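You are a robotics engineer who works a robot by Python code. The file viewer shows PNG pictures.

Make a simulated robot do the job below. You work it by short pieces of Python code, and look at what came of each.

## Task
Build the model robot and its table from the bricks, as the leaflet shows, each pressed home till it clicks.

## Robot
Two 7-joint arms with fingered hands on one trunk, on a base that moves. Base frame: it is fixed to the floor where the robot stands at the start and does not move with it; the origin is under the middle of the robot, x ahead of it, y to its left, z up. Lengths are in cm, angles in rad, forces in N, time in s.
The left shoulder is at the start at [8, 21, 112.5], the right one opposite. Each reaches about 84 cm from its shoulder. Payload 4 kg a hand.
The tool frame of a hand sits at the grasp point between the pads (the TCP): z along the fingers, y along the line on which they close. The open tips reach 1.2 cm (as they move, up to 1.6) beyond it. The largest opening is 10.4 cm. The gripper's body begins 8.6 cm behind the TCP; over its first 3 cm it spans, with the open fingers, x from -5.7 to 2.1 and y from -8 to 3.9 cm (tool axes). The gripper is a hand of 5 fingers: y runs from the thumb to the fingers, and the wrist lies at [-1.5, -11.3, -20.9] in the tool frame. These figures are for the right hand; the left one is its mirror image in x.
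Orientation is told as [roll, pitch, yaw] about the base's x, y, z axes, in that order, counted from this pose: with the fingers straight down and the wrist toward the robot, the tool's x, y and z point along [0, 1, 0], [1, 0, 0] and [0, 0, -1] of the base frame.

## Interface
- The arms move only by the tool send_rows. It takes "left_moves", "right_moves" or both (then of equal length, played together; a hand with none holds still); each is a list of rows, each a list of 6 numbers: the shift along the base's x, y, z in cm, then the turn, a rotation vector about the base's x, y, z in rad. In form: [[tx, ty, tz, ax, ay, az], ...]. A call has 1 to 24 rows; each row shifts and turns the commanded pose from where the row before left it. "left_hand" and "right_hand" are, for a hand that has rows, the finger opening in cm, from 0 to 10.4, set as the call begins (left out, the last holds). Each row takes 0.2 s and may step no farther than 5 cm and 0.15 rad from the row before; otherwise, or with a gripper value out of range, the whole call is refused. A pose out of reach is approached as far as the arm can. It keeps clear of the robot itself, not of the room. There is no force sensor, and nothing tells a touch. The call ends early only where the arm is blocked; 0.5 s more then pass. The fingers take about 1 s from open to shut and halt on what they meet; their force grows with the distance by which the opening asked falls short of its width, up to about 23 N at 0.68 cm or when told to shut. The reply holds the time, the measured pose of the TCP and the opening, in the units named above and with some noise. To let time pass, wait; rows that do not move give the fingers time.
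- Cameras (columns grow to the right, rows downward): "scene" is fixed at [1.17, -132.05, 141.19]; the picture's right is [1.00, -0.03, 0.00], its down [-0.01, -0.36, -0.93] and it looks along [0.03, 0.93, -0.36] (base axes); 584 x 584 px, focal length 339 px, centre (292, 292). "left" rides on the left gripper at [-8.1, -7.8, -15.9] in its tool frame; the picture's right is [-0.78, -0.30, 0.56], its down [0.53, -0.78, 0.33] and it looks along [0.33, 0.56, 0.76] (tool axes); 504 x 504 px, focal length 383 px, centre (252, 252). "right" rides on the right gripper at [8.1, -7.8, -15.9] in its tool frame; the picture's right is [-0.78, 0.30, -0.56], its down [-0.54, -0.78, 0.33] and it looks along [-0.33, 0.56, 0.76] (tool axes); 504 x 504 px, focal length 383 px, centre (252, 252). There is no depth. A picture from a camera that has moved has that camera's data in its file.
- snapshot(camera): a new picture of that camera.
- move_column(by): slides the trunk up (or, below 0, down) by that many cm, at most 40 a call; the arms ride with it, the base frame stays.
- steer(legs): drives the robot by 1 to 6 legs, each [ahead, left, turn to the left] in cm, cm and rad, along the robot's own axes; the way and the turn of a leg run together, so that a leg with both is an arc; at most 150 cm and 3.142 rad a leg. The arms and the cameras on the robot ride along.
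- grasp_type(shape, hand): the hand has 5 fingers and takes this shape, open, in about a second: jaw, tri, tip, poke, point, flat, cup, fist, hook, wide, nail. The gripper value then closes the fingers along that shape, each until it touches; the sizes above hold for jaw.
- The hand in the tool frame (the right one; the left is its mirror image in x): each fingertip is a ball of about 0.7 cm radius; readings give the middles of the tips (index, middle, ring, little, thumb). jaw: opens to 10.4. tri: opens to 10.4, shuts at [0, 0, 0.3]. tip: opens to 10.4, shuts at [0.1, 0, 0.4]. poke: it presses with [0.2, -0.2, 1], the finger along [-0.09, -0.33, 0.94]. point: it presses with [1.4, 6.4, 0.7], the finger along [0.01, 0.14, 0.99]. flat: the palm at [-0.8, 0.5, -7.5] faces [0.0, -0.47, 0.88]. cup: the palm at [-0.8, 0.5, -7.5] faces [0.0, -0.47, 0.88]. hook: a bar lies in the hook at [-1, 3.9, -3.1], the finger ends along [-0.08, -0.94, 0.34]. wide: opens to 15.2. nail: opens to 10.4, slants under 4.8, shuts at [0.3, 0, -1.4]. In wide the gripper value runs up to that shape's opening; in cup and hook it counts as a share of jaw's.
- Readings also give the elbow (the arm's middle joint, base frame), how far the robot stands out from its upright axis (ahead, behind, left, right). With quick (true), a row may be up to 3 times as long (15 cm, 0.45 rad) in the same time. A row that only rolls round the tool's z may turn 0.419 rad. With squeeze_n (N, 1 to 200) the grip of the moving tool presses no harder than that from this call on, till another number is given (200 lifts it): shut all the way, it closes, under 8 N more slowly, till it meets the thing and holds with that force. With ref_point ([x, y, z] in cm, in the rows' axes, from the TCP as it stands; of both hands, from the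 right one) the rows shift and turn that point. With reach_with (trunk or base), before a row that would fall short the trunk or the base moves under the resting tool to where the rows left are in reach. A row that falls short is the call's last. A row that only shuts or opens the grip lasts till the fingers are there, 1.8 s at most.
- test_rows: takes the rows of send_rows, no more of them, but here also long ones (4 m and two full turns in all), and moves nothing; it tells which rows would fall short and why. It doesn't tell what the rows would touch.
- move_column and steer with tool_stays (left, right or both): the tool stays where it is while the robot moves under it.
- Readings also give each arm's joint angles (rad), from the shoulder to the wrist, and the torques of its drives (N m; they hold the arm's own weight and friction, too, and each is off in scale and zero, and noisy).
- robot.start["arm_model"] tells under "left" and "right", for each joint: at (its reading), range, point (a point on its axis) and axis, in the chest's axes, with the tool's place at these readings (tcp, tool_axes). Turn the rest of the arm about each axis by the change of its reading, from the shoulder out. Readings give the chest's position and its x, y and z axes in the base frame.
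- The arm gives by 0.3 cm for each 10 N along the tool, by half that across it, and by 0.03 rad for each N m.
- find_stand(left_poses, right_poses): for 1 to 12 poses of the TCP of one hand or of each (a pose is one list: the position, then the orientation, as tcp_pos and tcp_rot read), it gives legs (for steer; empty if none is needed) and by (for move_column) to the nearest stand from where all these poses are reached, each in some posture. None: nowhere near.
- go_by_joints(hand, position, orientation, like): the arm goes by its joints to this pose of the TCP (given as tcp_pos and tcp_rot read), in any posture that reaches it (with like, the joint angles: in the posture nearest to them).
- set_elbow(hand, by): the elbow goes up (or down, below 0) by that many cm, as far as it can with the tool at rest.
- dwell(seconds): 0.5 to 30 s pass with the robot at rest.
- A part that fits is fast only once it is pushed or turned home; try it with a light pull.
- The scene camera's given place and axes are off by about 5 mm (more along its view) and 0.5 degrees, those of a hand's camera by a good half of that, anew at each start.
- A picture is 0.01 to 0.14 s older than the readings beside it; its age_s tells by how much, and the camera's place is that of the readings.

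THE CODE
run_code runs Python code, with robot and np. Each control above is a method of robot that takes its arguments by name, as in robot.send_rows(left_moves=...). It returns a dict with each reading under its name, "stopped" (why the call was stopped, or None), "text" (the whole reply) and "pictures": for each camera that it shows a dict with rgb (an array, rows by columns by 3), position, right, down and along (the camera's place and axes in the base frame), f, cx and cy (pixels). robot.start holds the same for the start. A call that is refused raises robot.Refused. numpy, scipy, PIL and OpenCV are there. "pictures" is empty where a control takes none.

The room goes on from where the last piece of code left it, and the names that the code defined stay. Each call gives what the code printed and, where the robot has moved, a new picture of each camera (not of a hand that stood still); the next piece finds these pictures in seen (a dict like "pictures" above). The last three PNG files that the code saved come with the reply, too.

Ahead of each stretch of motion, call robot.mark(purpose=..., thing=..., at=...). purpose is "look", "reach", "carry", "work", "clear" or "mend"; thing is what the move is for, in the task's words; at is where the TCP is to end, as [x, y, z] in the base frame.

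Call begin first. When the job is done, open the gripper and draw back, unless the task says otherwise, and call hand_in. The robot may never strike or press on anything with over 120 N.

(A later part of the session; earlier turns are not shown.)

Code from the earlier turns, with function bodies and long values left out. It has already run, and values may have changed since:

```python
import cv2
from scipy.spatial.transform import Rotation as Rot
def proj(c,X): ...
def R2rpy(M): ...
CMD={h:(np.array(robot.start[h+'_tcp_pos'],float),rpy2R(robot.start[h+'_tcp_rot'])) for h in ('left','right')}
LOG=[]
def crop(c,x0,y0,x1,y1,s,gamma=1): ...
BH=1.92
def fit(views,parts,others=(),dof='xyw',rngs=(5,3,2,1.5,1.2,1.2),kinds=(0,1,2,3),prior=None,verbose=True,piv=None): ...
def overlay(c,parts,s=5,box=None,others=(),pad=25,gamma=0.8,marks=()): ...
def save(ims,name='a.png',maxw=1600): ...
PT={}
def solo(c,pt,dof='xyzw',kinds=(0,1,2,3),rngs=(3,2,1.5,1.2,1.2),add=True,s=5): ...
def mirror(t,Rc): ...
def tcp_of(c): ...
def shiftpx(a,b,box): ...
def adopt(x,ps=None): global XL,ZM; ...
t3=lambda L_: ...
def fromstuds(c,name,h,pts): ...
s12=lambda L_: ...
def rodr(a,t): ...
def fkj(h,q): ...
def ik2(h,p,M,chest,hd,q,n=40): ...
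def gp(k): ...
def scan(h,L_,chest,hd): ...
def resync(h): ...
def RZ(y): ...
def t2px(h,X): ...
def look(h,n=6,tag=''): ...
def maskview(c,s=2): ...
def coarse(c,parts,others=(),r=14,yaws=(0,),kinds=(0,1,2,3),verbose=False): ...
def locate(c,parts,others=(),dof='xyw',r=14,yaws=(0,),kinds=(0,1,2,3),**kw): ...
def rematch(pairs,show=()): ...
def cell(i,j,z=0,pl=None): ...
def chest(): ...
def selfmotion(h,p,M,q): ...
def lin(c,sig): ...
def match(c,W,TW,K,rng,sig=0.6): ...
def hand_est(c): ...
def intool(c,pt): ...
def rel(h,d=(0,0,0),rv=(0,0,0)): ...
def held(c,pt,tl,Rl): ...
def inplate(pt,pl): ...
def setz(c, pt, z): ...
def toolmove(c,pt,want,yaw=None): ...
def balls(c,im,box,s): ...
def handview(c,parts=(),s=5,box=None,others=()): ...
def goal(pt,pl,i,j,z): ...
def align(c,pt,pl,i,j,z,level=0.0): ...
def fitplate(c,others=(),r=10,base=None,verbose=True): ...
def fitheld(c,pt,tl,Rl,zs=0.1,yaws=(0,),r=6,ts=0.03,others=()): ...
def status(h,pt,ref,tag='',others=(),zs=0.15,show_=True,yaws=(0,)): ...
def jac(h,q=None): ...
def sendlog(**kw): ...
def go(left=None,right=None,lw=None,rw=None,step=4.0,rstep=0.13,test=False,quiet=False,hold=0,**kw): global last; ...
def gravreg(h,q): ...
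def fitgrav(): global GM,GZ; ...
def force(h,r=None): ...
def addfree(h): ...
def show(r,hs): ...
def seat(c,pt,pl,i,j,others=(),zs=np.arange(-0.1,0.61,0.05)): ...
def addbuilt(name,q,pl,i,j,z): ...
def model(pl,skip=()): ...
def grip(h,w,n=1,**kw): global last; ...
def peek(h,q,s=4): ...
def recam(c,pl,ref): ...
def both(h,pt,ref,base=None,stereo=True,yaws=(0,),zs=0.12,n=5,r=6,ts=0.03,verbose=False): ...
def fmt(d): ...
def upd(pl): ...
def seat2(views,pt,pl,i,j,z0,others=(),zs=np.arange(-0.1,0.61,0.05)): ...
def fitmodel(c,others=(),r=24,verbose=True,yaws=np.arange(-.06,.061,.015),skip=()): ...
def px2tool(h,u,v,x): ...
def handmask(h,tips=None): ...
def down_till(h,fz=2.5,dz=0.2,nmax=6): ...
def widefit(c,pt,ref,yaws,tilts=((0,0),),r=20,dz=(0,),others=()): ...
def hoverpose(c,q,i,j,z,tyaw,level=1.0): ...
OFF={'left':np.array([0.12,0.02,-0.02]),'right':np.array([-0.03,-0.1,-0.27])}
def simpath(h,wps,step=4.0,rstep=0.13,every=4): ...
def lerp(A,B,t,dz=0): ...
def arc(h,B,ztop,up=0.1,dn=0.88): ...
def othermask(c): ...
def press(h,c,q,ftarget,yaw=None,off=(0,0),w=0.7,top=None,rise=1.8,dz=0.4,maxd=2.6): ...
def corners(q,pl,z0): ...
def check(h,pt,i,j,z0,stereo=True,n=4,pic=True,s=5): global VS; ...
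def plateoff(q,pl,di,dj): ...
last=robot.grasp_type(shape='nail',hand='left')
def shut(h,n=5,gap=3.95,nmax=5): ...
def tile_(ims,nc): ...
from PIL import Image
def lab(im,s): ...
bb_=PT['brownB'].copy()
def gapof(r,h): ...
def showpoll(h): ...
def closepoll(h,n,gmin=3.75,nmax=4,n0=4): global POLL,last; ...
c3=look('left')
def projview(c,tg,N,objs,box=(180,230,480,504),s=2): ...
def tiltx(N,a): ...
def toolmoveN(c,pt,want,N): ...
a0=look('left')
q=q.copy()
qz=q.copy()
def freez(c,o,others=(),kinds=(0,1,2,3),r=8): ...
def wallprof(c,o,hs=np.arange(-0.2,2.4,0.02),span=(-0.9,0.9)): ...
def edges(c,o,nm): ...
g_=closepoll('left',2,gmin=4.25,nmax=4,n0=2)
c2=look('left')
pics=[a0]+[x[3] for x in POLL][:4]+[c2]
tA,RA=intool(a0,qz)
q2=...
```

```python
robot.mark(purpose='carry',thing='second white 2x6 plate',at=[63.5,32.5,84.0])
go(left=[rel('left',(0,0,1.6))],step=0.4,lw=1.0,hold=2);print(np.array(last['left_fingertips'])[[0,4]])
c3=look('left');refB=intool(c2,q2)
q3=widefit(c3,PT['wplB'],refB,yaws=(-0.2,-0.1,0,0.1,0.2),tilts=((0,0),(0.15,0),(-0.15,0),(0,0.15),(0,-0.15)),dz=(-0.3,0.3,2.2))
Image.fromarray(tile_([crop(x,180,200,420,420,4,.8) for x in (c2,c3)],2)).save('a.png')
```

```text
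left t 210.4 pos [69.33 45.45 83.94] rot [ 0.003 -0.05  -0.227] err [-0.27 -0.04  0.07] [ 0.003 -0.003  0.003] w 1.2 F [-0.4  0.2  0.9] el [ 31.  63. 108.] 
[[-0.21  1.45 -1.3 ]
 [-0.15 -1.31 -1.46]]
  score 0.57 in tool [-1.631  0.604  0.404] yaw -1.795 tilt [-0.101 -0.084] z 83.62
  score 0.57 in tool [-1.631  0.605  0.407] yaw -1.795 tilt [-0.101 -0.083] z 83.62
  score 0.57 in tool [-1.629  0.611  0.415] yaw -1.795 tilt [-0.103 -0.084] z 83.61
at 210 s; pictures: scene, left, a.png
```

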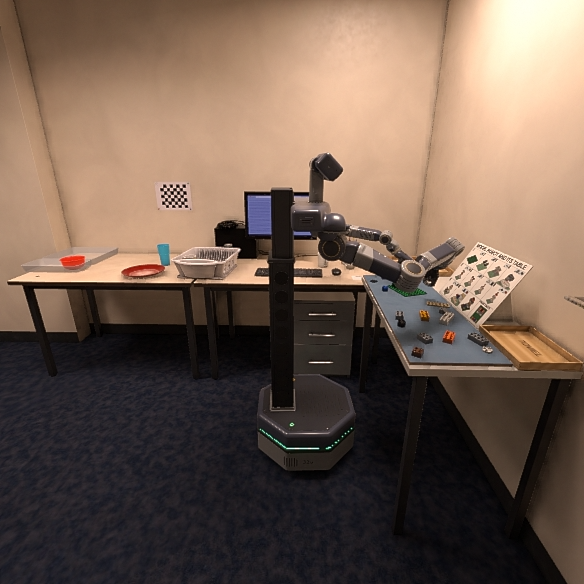

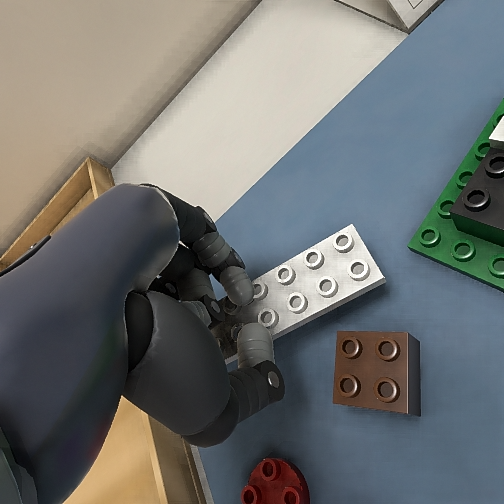

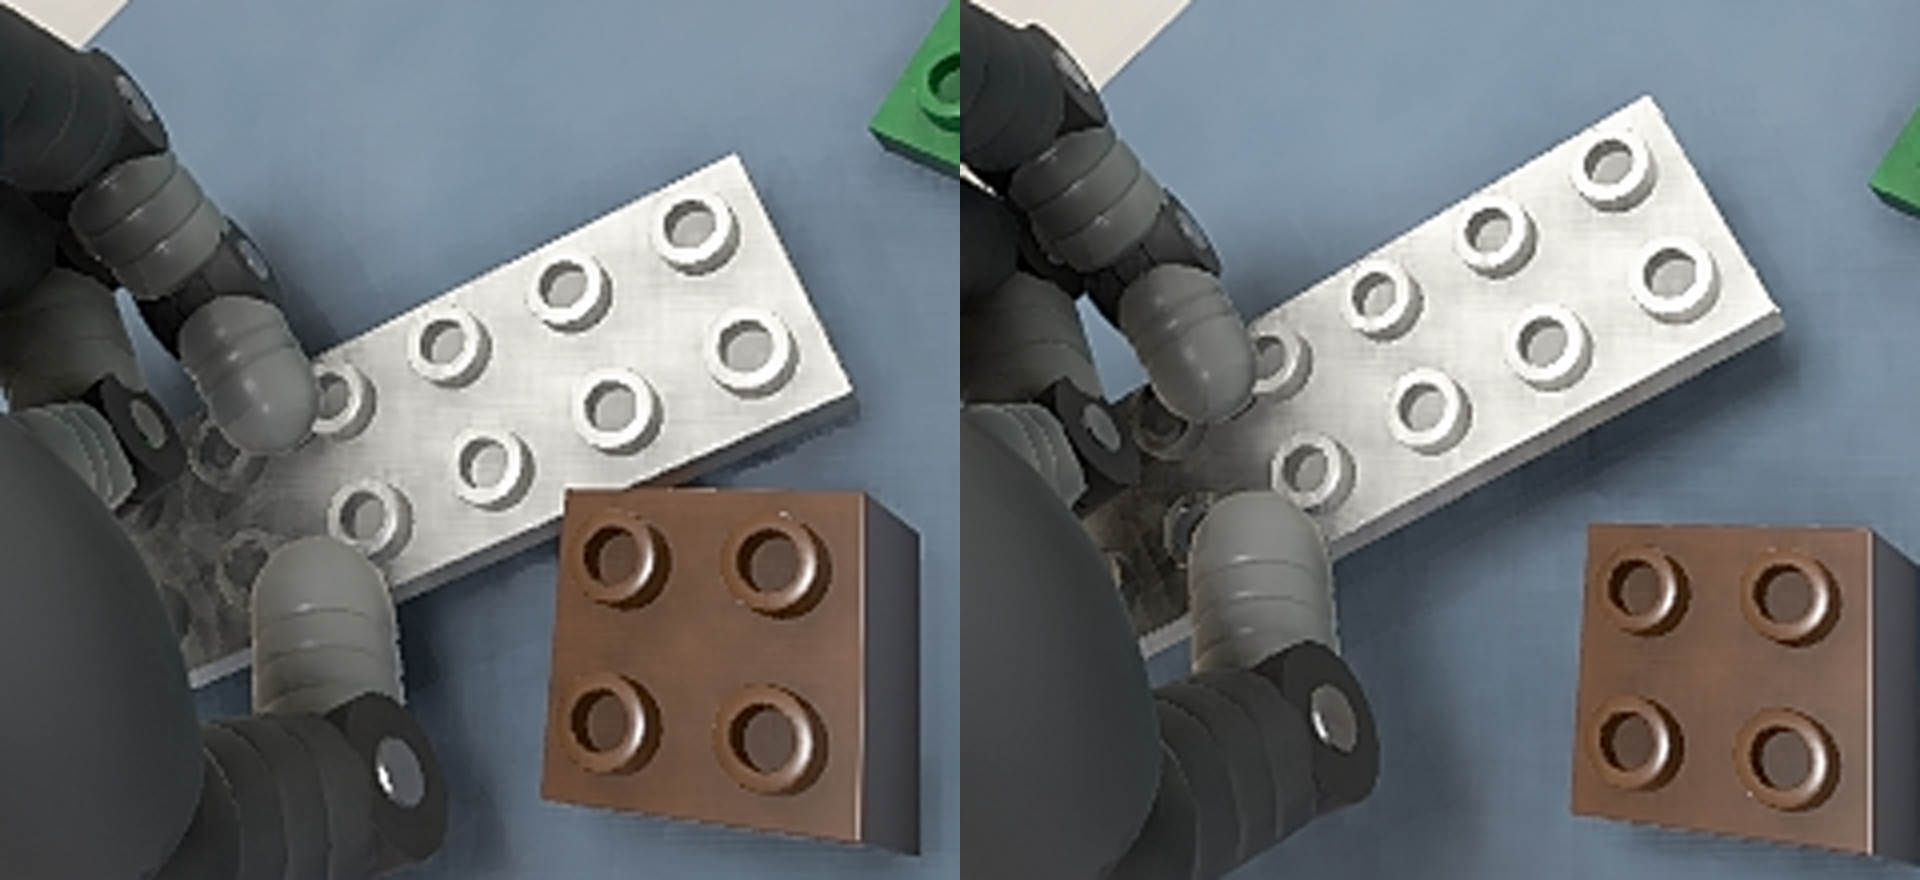

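```python
refB=intool(c3,q3)
B=hoverpose(c3,q3,3.5,7.6,BH+1.5,-1.25);print(B[0],R2rpy(B[1]))
wps=arc('left',B,86.3)
go(left=wps,step=1.6,rstep=0.1,hold=1)
print(np.array(last['left_fingertips'])[[0,4]])
c,q,pl,k=both('left',PT['wplB'],refB,yaws=(-0.04,0,0.04),zs=0.3,ts=0.1,r=10,verbose=True)
save([overlay(c,[q],4,others=model(pl),gamma=.8),overlay(k,[q],5,others=model(pl),gamma=.8)],'a.png',2000)
```

```text
[64.501 33.846 85.482] [-0.102  0.029 -1.282]
left t 213.9 pos [64.32 33.92 85.54] rot [-0.104  0.033 -1.28 ] err [-0.18  0.07  0.06] [0.003 0.003 0.003] w 1.19 F [ 0.3 -0.  -0.6] el [ 38.  59. 106.] 
[[-0.21  1.45 -1.3 ]
 [-0.15 -1.31 -1.46]]
fit plate    p [64.38  28.154 81.205] yaw 1.853 tilt [ 0.002 -0.002] moved [-0.002  0.    -0.005  0.001  0.001  0.   ] rms 0.25 q 0.46 n 1065
fit wplB     p [62.837 32.916 85.327] yaw -2.847 tilt [ 0.006 -0.009] moved [-0.017  0.023  0.059  0.008  0.004  0.008] rms 0.19 q 0.52 n 292
   mono   i 3.400 j 7.633 z 3.509 yaw 0.012 tilt [-0.008 -0.002] in tool [-1.647  0.57   0.347]
fit plate    p [64.171 28.176 81.305] yaw 1.856 tilt [0.001 0.   ] moved [ 0.058  0.064 -0.047 -0.     0.001  0.006] rms 0.24 q 0.42 n 1694
fit wplB     p [62.814 32.987 85.467] yaw -2.848 tilt [ 0.014 -0.027] moved [-0.019  0.06   0.14   0.018  0.008 -0.001] rms 0.21 q 0.48 n 595
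   stereo i 3.399 j 7.680 z 3.650 yaw 0.012 tilt [-0.027 -0.005] in tool [-1.664  0.491  0.21 ]
at 214 s; pictures: scene, left, a.png
```

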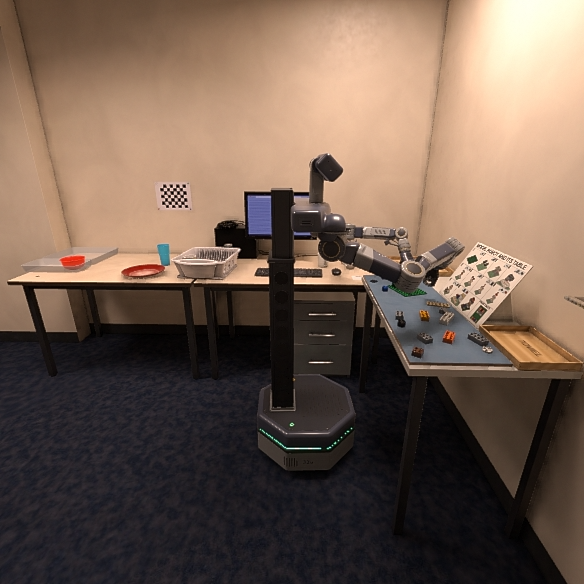

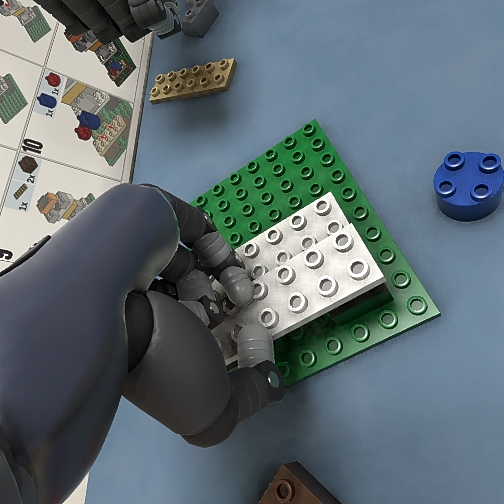

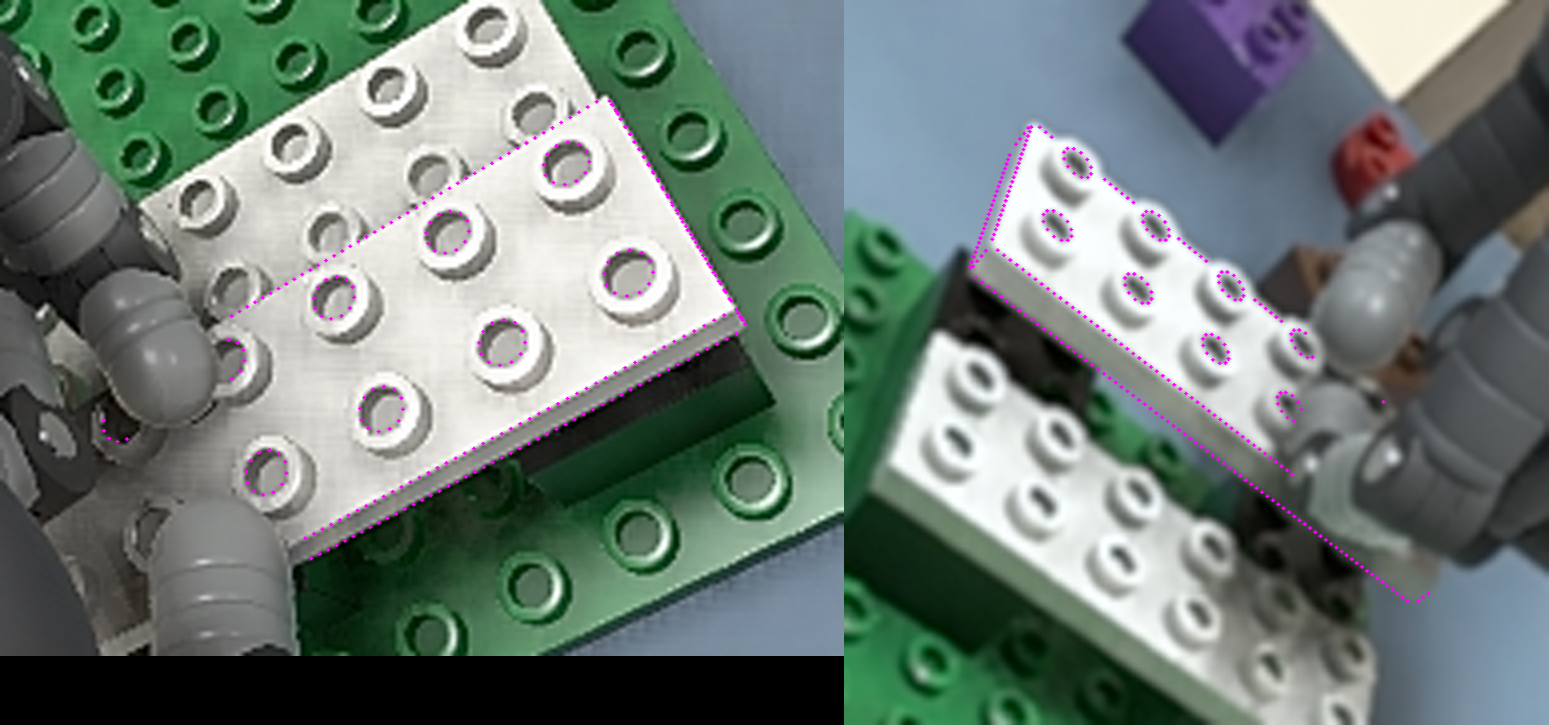

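```python
upd(pl);refB=intool(c,q)
W=align(c,q,pl,3.5,7.54,BH+0.7,level=0.6)
go(left=[W],step=0.5,hold=1)
c,q,pl,k=both('left',PT['wplB'],refB,zs=0.2,ts=0.05,r=4)
save([overlay(c,[q],4,others=model(pl),gamma=.8),overlay(k,[q],5,others=model(pl),gamma=.8)],'a.png',2000)
```

```text
left t 214.9 pos [64.59 33.72 84.57] rot [-0.101  0.012 -1.295] err [-0.14  0.06  0.12] [-0.001  0.001 -0.001] w 1.19 F [0.2 0.  1.6] el [ 38.  58. 105.] 
fit wplB     p [63.247 32.719 84.355] yaw -2.859 tilt [-0.001 -0.006] moved [ 0.006 -0.02  -0.038 -0.006 -0.005  0.002] rms 0.20 q 0.53 n 292
   mono   i 3.631 j 7.493 z 2.682 yaw 0.000 tilt [-0.001  0.003] in tool [-1.657  0.516  0.247]
fit wplB     p [63.238 32.735 84.387] yaw -2.861 tilt [ 0.004 -0.011] moved [-0.005  0.014  0.031  0.005  0.005 -0.002] rms 0.20 q 0.48 n 590
   stereo i 3.628 j 7.505 z 2.713 yaw -0.002 tilt [-0.007 -0.001] in tool [-1.664  0.497  0.216]
at 215 s; pictures: scene, left, a.png
```

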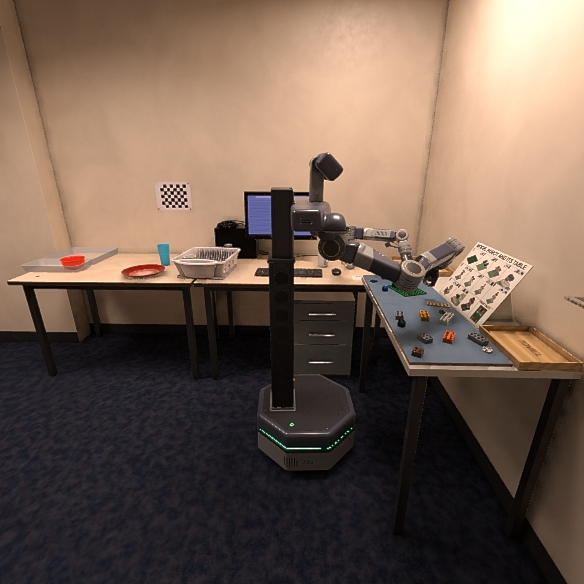

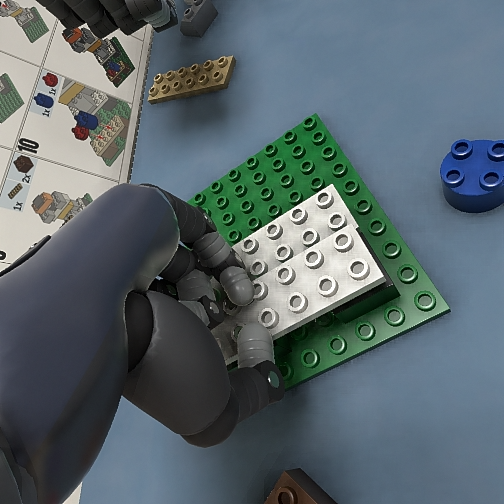

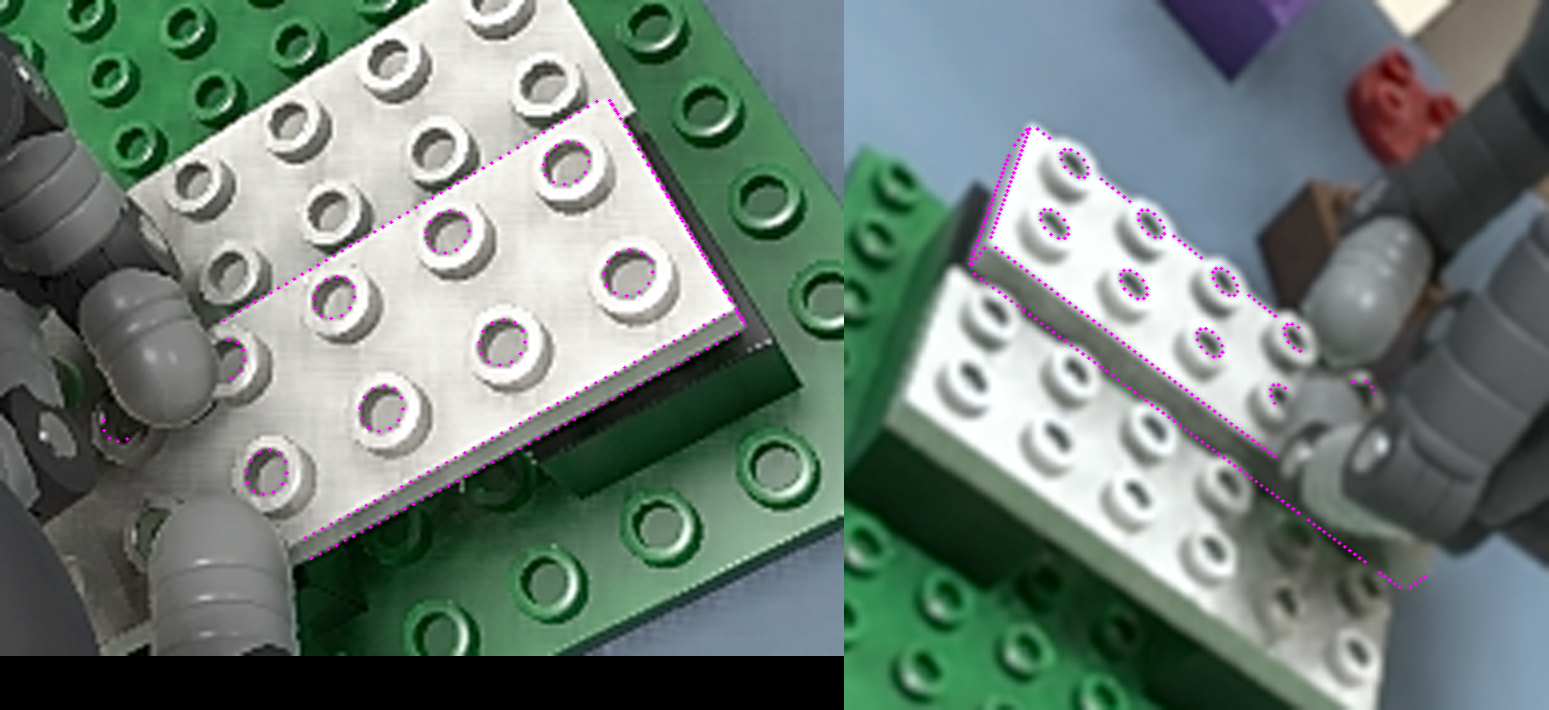

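```python
upd(pl);refB=intool(c,q)
W=align(c,q,pl,3.51,7.53,BH+0.55,level=0.0)
go(left=[W],step=0.5,hold=1)
c,q,pl,k=both('left',PT['wplB'],refB,zs=0.2,ts=0.05,r=4)
```

```text
left t 215.4 pos [64.52 33.8  84.28] rot [-0.101  0.012 -1.295] err [-0.01  0.15  0.07] [-0.001  0.001 -0.003] w 1.19 F [-0.   0.1  0.6] el [ 38.  59. 105.] 
fit wplB     p [62.921 32.769 84.106] yaw -2.861 tilt [ 0.004 -0.003] moved [ 0.005 -0.018 -0.036 -0.006 -0.002 -0.001] rms 0.20 q 0.53 n 291
   mono   i 3.512 j 7.501 z 2.448 yaw -0.001 tilt [-0.001 -0.002] in tool [-1.66   0.521  0.252]
fit wplB     p [62.913 32.79  84.145] yaw -2.862 tilt [ 0.007 -0.008] moved [-0.006  0.018  0.039  0.005  0.003 -0.001] rms 0.20 q 0.52 n 550
   stereo i 3.511 j 7.515 z 2.487 yaw -0.002 tilt [-0.007 -0.004] in tool [-1.666  0.498  0.214]
at 215 s; pictures: scene
```

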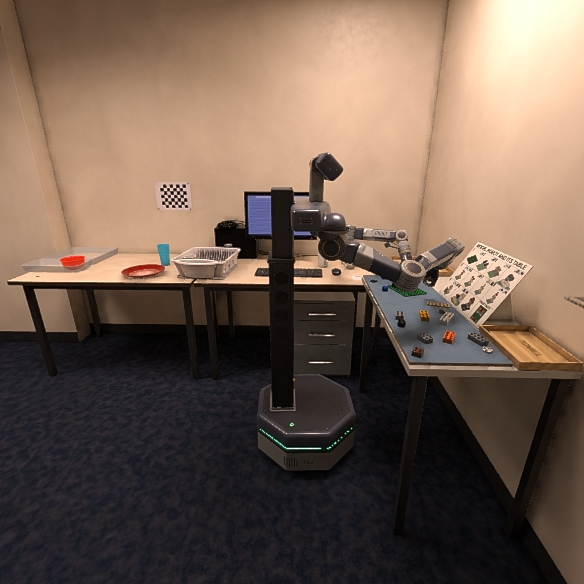

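```python
upd(pl)
robot.mark(purpose='work',thing='second white 2x6 plate',at=[float(v) for v in CMD['left'][0]-[0,0,0.9]])
go(left=[rel('left',(0,0,-0.65))],step=0.35);d=0.65
while force('left')[2]<13 and d<1.7:
    go(left=[rel('left',(0,0,-0.25))]);d+=0.25
pa=robot.snapshot(camera='left')['pictures']['left']
go(left=[rel('left',(0,0,0.3))],lw=3.4,hold=3);print(np.array(last['left_fingertips'])[[0,4]])
pb_=robot.snapshot(camera='left')['pictures']['left']
go(left=[rel('left',(0,0,1.6))],step=0.8)
c,q,pl,z=check('left',PT['wplB'],3.5,7.5,BH)
print(PT['plate'].p,PT['plate'].yaw)
Image.fromarray(tile_([crop(x,180,100,460,420,2,.8) for x in (pa,pb_,c)],3)).save('b.png')
```

```text
left t 216.1 pos [64.45 33.66 83.96] rot [-0.099  0.006 -1.294] err [-0.08  0.01  0.4 ] [-0.006 -0.003 -0.002] w 1.29 F [0.3 0.5 9.4] el [ 38.  59. 105.] 
left t 216.6 pos [64.46 33.65 83.91] rot [-0.101  0.005 -1.296] err [-0.07 -0.    0.6 ] [-0.008 -0.001 -0.004] w 1.28 F [-0.6  1.6 13. ] el [ 38.  59. 105.] 
left t 217.9 pos [64.37 33.84 83.73] rot [-0.101  0.007 -1.297] err [-0.16  0.19  0.12] [-0.006 -0.    -0.005] w 3.59 F [-0.5  1.7  5. ] el [ 37.  59. 105.] 
[[-0.21  2.42 -1.62]
 [-0.16 -2.44 -1.52]]
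left t 218.8 pos [64.43 33.64 85.19] rot [-0.102  0.012 -1.297] err [-0.1  -0.01 -0.02] [-0.001  0.002 -0.005] w 4.45 F [ 0.1 -0.2 -0.1] el [ 38.  59. 106.] 
fit plate    p [65.366 27.081 81.169] yaw 1.845 tilt [-0.001  0.   ] moved [-0.003  0.002 -0.037 -0.    -0.     0.   ] rms 0.45 q 0.12 n 1274
fit plate    p [65.01  26.277 81.296] yaw 1.835 tilt [ 0.001 -0.   ] moved [ 0.056  0.053 -0.04   0.     0.001  0.006] rms 0.24 q 0.40 n 1566
   seat -0.017 (score 0.16)  free fit: i 3.504 j 7.510 z 1.903 yaw -0.004 tilt [-0.001 -0.01 ]
fit wplB     p [64.064 31.703 83.641] yaw -1.297 tilt [0.016 0.012] moved [-0.028 -0.011  0.017] rms 0.37 q 0.15 n 673
   corners {'i2.5 j10.5': -0.04, 'i4.5 j10.5': -0.11, 'i2.5 j4.5': 0.02, 'i4.5 j4.5': -0.05}
[65.366 27.081 81.23 ] 1.845013497803322
at 219 s; pictures: scene, left, a.png, b.png
```

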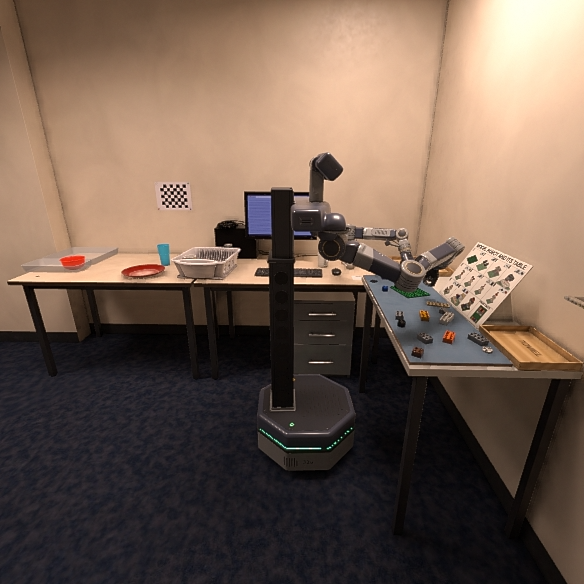

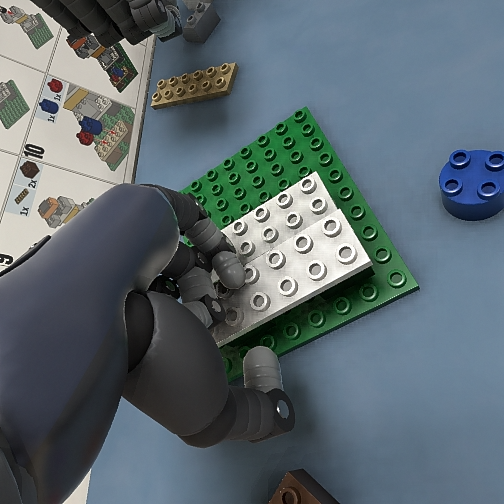

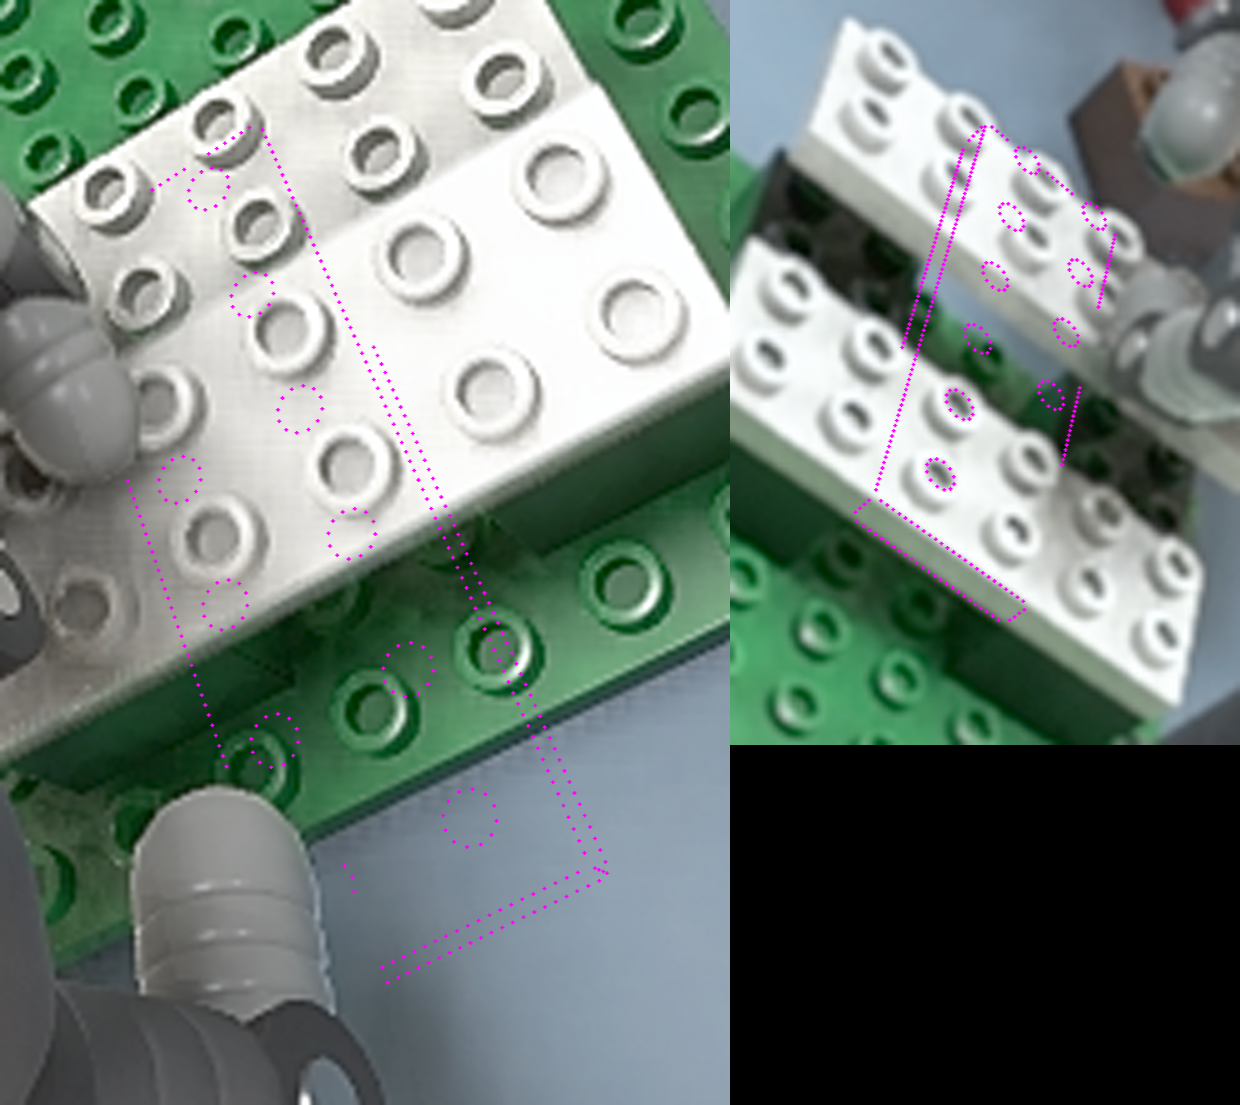

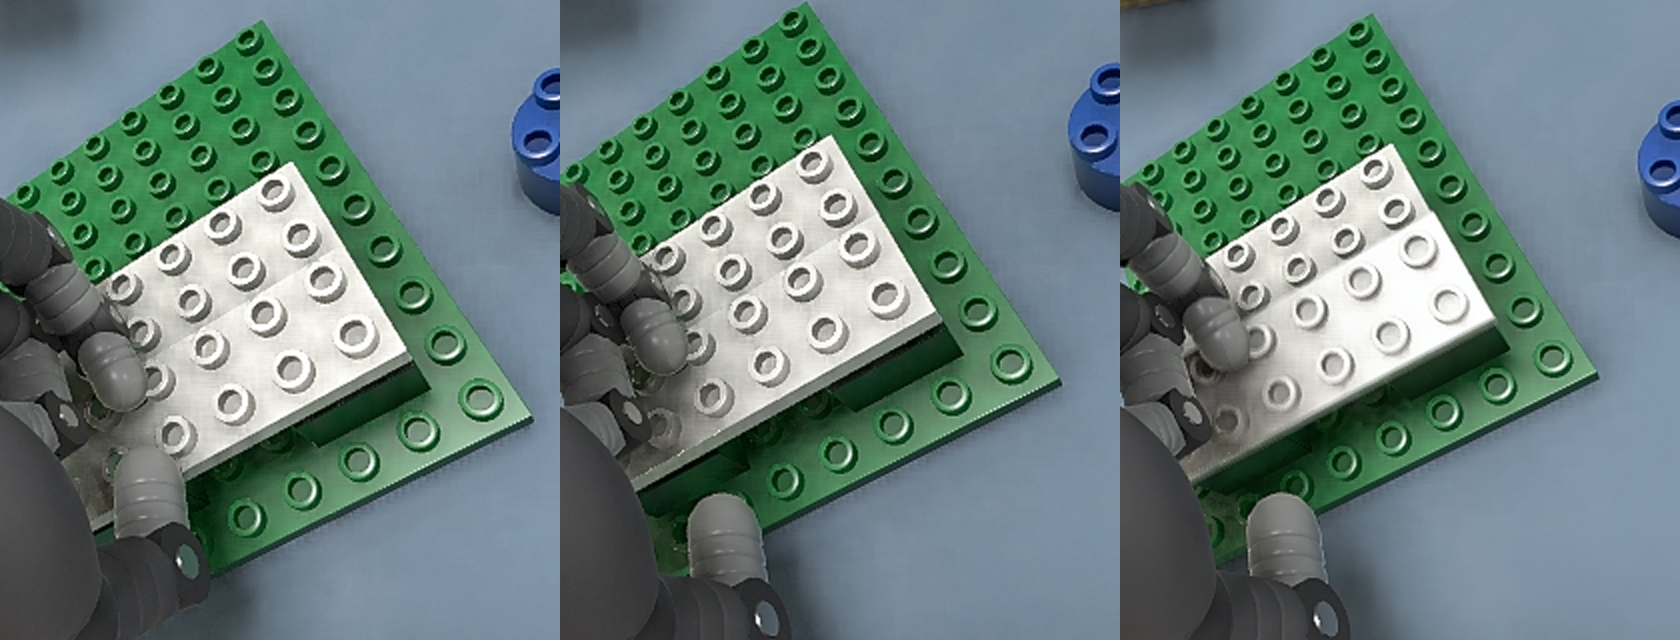

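```python
PT['plate'].p[:2]=[65.08,26.25];PT['plate'].R=Rot.from_euler('z',1.833).as_matrix()
PT['wplB'].R=Rot.from_euler('z',-2.86).as_matrix()
print(np.array(last['left_fingertips'])[[0,4]])
c=look('left');qh=widefit(c,PT['wplB'],(refB[0]+[0,1.5,0],refB[1]),yaws=(-0.1,-0.05,0,0.05,0.1),tilts=((0,0),(0.15,0),(-0.15,0)),dz=(0,),r=12)
c,q,pl,k=both('left',PT['wplB'],intool(c,qh),zs=0.2,ts=0.1,r=4,verbose=True)
save([overlay(c,[q],4,others=model(pl),gamma=.8),overlay(k,[q],5,others=model(pl),gamma=.8)],'a.png',2000)
print(robot.start['text'][:300]); print([ (n,LOG[n].get('h')) for n in (0,1)])
```

```text
[[-0.16  2.99 -1.09]
 [-0.16 -2.44 -1.52]]
  score 0.51 in tool [-1.513  1.63   0.284] yaw -2.864 tilt [-0.021  0.068] z 85.2
  score 0.51 in tool [-1.514  1.627  0.28 ] yaw -2.864 tilt [-0.021  0.067] z 85.2
  score 0.33 in tool [-1.46   1.723  0.695] yaw -2.863 tilt [-0.01  -0.018] z 84.78
fit plate    p [65.148 26.263 81.278] yaw 1.833 tilt [ 0.002 -0.003] moved [-0.003  0.005  0.002  0.001  0.001  0.   ] rms 0.24 q 0.47 n 1092
fit wplB     p [63.502 31.704 85.195] yaw -2.864 tilt [-0.021  0.068] moved [ 0.001 -0.002 -0.004 -0.     0.    -0.   ] rms 0.21 q 0.50 n 350
   mono   i 3.384 j 8.059 z 3.299 yaw 0.015 tilt [0.074 0.004] in tool [-1.512  1.632  0.288]
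fit plate    p [65.01  26.274 81.297] yaw 1.835 tilt [0.001 0.   ] moved [ 0.054  0.051 -0.037 -0.     0.001  0.006] rms 0.24 q 0.41 n 1611
fit wplB     p [63.485 31.744 85.262] yaw -2.867 tilt [-0.012  0.059] moved [-0.012  0.034  0.067  0.01   0.009 -0.003] rms 0.22 q 0.46 n 643
   stereo i 3.380 j 8.086 z 3.365 yaw 0.012 tilt [ 0.063 -0.002] in tool [-1.525  1.588  0.223]
t: 0.0
left_tcp_pos: [39.49, 33.58, 112.42]
left_tcp_rot: [0.0, 0.001, 0.001]
left_grip_width: 10.37
left_shape: jaw
left_fingertips: [[-0.57, 5.78, 0.29], [1.1, 5.81, 0.39], [2.79, 5.95, 0.01], [4.31, 5.72, -1.88], [0.02, -5.85, 0.27]]
left_joint angles: [1.215, 1.513, -0.559, 1.883, 1.428, -2.012,
[(0, 'left'), (1, 'right')]
at 219 s; pictures: a.png
```

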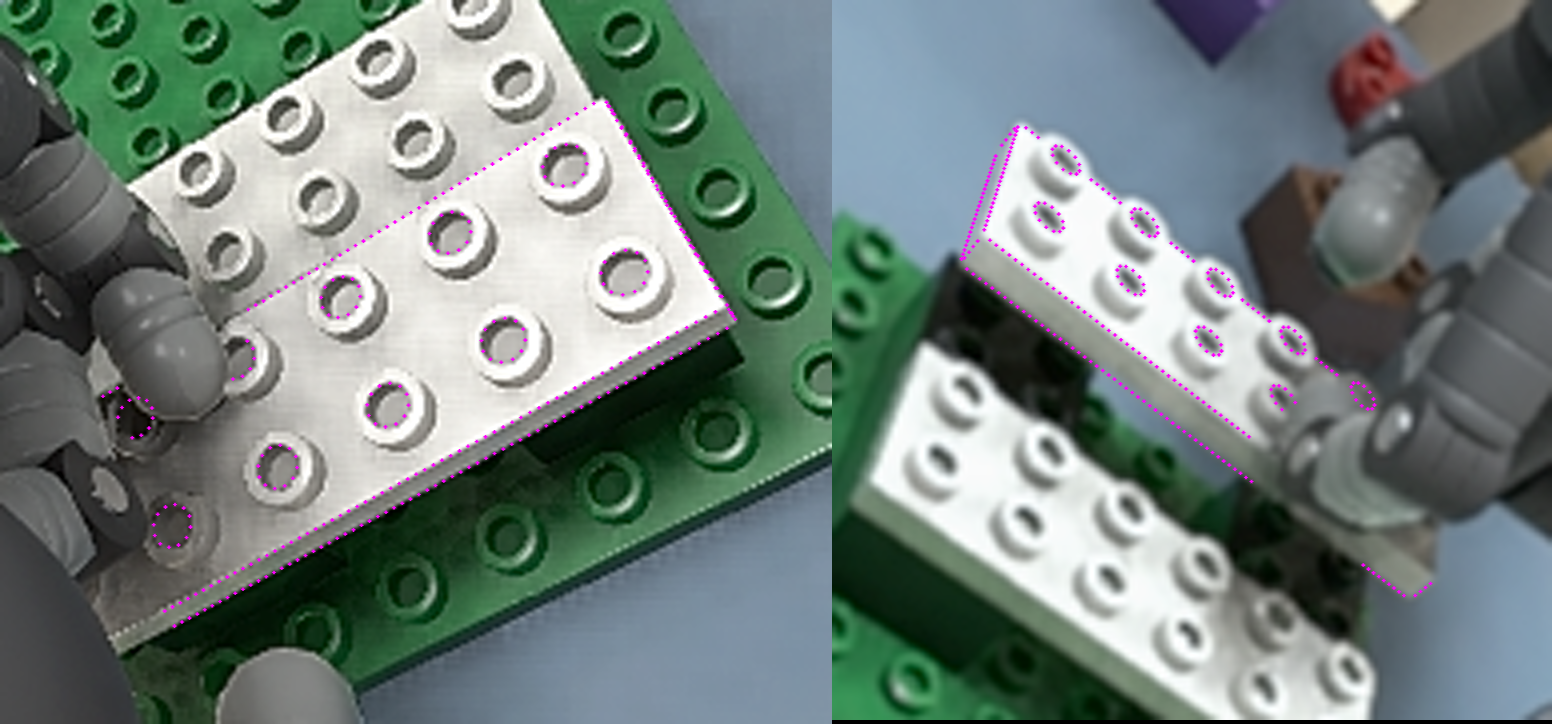

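```python
upd(pl);refB=intool(c,q)
robot.mark(purpose='mend',thing='second white 2x6 plate',at=[float(v) for v in align(c,q,pl,3.5,7.5,BH,level=0.9)[0]])
W=align(c,q,pl,3.5,7.56,BH+0.72,level=0.9)
go(left=[(W[0]+[0,0,0.35],W[1]),W],step=0.6,hold=1);print(np.array(last['left_fingertips'])[[0,4]])
c,q,pl,k=both('left',PT['wplB'],refB,zs=0.2,ts=0.05,r=6)
tipP=np.array([1.4,6.4,0.7])
Np=tiltx(RZ(0.27),0.0)
tgt=cell(2,7.5,BH+0.64+0.3,pl)-Np@tipP
print(tgt);simpath('right',[(tgt+[0,0,4],Np),(tgt,Np)])
```

```text
left t 220.3 pos [64.79 32.93 84.67] rot [-0.103  0.069 -1.302] err [-0.17  0.06  0.1 ] [-0.002  0.006  0.003] w 3.47 F [-0.1  0.1  0.8] el [ 39.  58. 106.] 
[[-0.27  2.39 -1.38]
 [-0.16 -2.44 -1.52]]
fit wplB     p [63.803 31.044 84.647] yaw -2.874 tilt [-0.003  0.01 ] moved [-0.    -0.007 -0.038 -0.004 -0.005  0.002] rms 0.20 q 0.52 n 339
   mono   i 3.444 j 7.605 z 2.645 yaw 0.006 tilt [0.012 0.   ] in tool [-1.52   1.601  0.26 ]
fit wplB     p [63.79  31.077 84.712] yaw -2.876 tilt [0.005 0.002] moved [-0.009  0.028  0.065  0.008  0.008 -0.003] rms 0.22 q 0.47 n 645
   stereo i 3.441 j 7.627 z 2.710 yaw 0.004 tilt [ 0.002 -0.005] in tool [-1.531  1.561  0.199]
[55.82  27.227 85.562]
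0 [ 0.33  1.25 -1.15  1.11  1.6  -1.39 -0.94] margin 0.62 elbow [ 46. -17. 102.]
4 [ 0.36  1.22 -1.27  1.5   1.24 -1.18 -0.09] margin 0.83 elbow [ 46. -18. 102.]
8 [ 0.18  1.24 -1.35  1.67  0.81 -1.34  0.77] margin 0.67 elbow [ 48. -13. 103.]
12 [-0.06  1.19 -1.42  1.6   0.57 -1.55  1.29] margin 0.46 elbow [ 48.  -7. 101.]
at 220 s; pictures: scene, left
```

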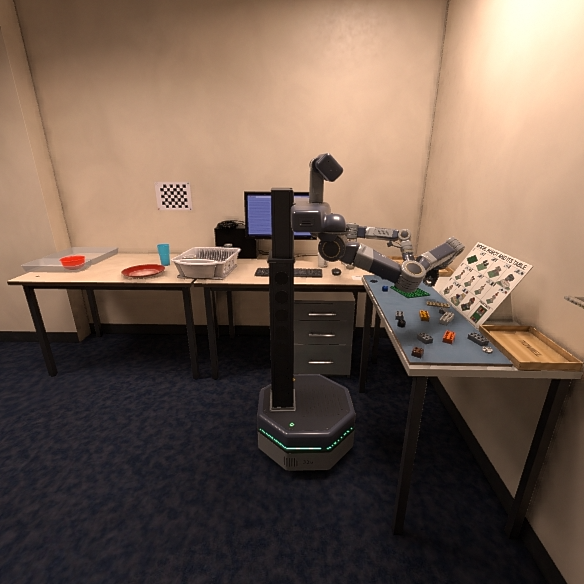

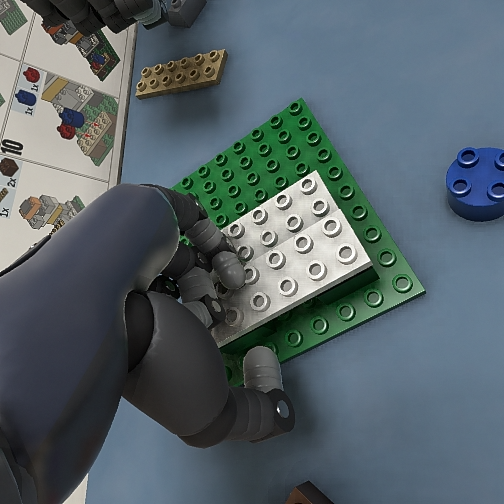

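```python
upd(pl);refB=intool(c,q)
W=align(c,q,pl,3.49,7.52,BH+0.56,level=0.0)
go(left=[W],step=0.6,hold=1)
c,q,pl,k=both('left',PT['wplB'],refB,zs=0.2,ts=0.05,r=4)
```

```text
left t 220.9 pos [64.97 32.76 84.27] rot [-0.103  0.069 -1.302] err [-0.12  0.04 -0.07] [-0.002  0.006  0.007] w 3.28 F [0.2 0.2 0.2] el [ 39.  58. 106.] 
fit wplB     p [63.919 30.894 84.145] yaw -2.879 tilt [-0.003  0.005] moved [ 0.035 -0.042 -0.083 -0.003 -0.011 -0.003] rms 0.22 q 0.48 n 338
   mono   i 3.536 j 7.482 z 2.351 yaw 0.002 tilt [0.009 0.003] in tool [-1.521  1.544  0.282]
fit wplB     p [63.92  30.883 84.119] yaw -2.881 tilt [0.001 0.007] moved [ 0.003 -0.01  -0.026 -0.002  0.004 -0.002] rms 0.20 q 0.51 n 571
   stereo i 3.534 j 7.475 z 2.325 yaw -0.000 tilt [ 0.01  -0.002] in tool [-1.521  1.557  0.308]
at 221 s; pictures: scene
```

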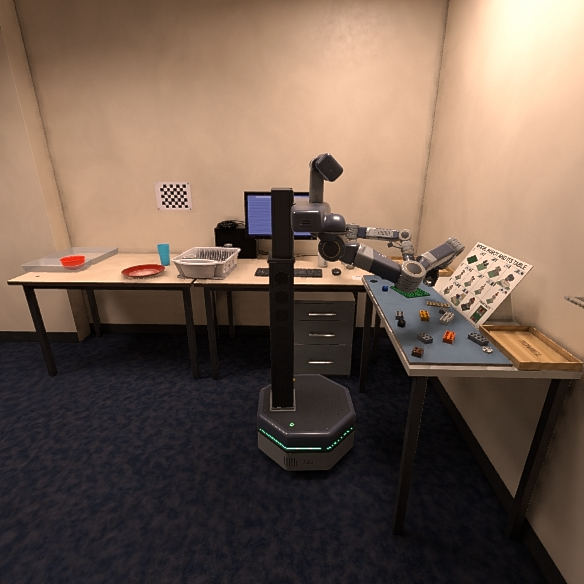

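```python
upd(pl)
pp=cell(2,7.5,BH+0.64+0.44+0.35)
def tippose(p,yaw,lean=0): N_=tiltx(RZ(yaw),lean);return (np.array(p,float)-N_@tipP+OFF['right'],N_)
print((tiltx(RZ(0.27),-0.12)@np.array([0,0,-10])))
wps=[tippose((61.5,20.5,88.6),1.0),tippose((59.8,26.5,88.4),0.45,-0.08),tippose(pp+[-0.3,-0.3,2.0],0.27,-0.12)]
simpath('right',wps)
robot.mark(purpose='mend',thing='second white 2x6 plate',at=[float(v) for v in tippose(pp,0.27,-0.12)[0]])
last=robot.grasp_type(shape='point',hand='right');print(last['right_fingertips'],last['right_grip_width'])
go(right=wps,step=3,hold=1);print(last['right_fingertips'])
cr=look('right');cl=look('left')
save([cl['rgb'],cr['rgb']],'a.png',2000)
```

```text
[-1.154 -0.319  9.928]
0 [ 0.36  1.24 -1.15  1.14  1.61 -1.4  -0.94] margin 0.61 elbow [ 46. -18. 102.]
4 [ 0.52  1.17 -1.28  1.64  1.26 -1.23 -0.13] margin 0.78 elbow [ 43. -22. 100.]
8 [ 0.37  1.13 -1.38  1.87  0.73 -1.34  0.71] margin 0.66 elbow [ 45. -18.  99.]
12 [-0.05  1.11 -1.39  1.71  0.37 -1.61  1.29] margin 0.40 elbow [47. -7. 99.]
[[1.44, 6.65, -0.15], [-1.01, -0.73, -5.41], [-2.53, -1.14, -5.7], [-3.82, -1.09, -6.19], [1.89, 3.28, -2.72]] 0.0
right t 225.8 pos [55.23 26.89 87.17] rot [-0.004 -0.121  0.267] err [-0.14  0.06  0.33] [-0.004 -0.002 -0.003] w 9.58 F [ 0.2 -0.6 -0.4] el [47. -7. 99.] 
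[[1.31, 6.18, -0.02], [-0.99, -0.67, -5.68], [-2.49, -0.97, -6.36], [-3.75, -0.96, -6.73], [1.78, 3.03, -2.73]]
at 226 s; pictures: scene, right, a.png
```

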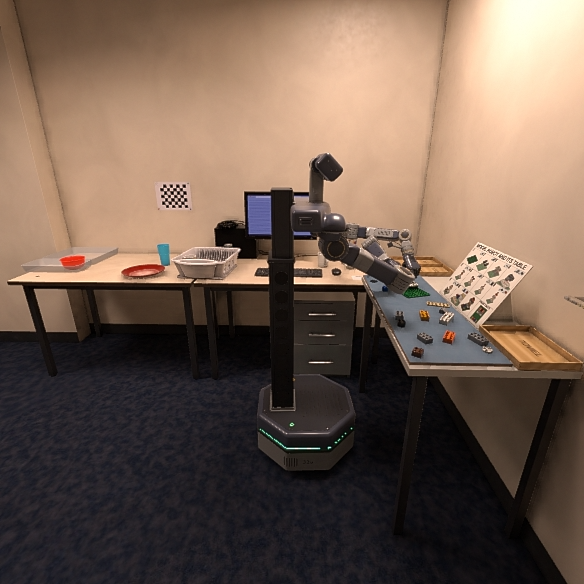

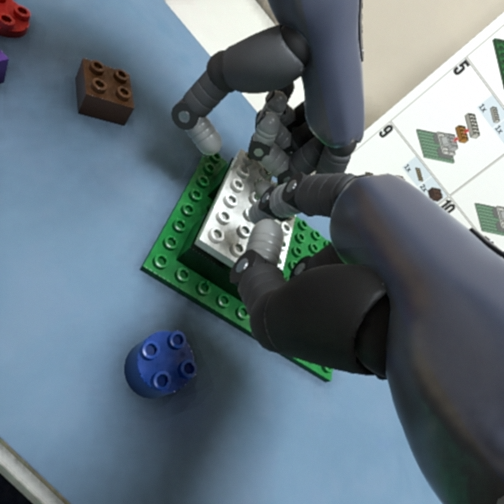

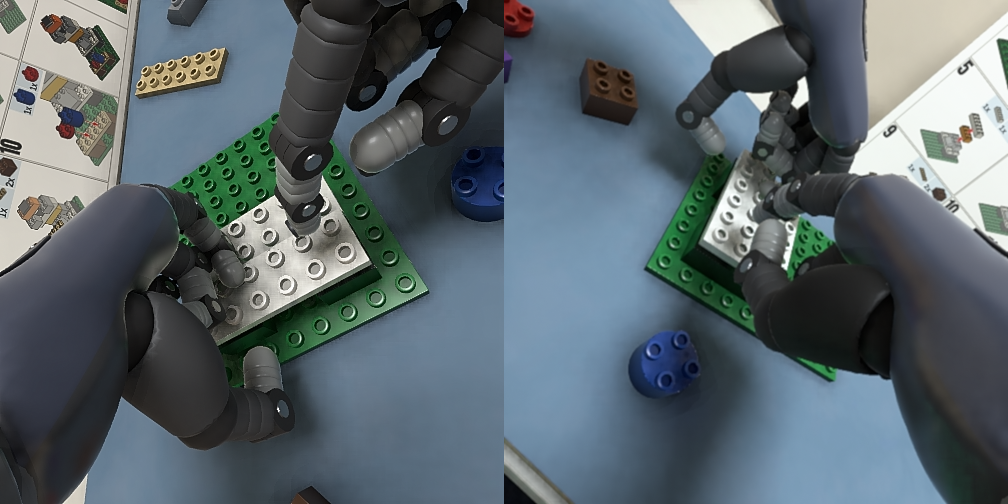

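```python
cr['mask']=othermask(cr);plr=fitmodel(cr,[q],r=12,yaws=(0,))
ball=np.array([1.35,6.25,0.0]);p_,M_=tcp_of(cr);bw=p_+M_@ball
tg=cell(2,7.5,BH+0.41+1.08+0.62,plr);print('ball',bw,'target',tg,tg-bw)
# cross-check in the left picture
u=proj(cl,cell(2,7.5,BH+0.41+1.08+0.62,pl)+(bw-tg));print(u)
im=crop(cl,240,160,380,300,6);cv2.circle(im,(int((u[0]-240)*6),int((u[1]-160)*6)),int(6*383*0.7/np.linalg.norm(bw-cl['position'])),(255,255,0),1)
save([im],'a.png')
```

```text
fit plate    p [64.969 26.273 81.211] yaw 1.834 tilt [0.    0.001] moved [ 0.016 -0.009 -0.013 -0.    -0.     0.001] rms 0.26 q 0.35 n 854
ball [60.712 29.806 88.012] target [61.405 30.288 85.839] [ 0.693  0.482 -2.173]
[303.512 219.053]
at 226 s; pictures: a.png
```

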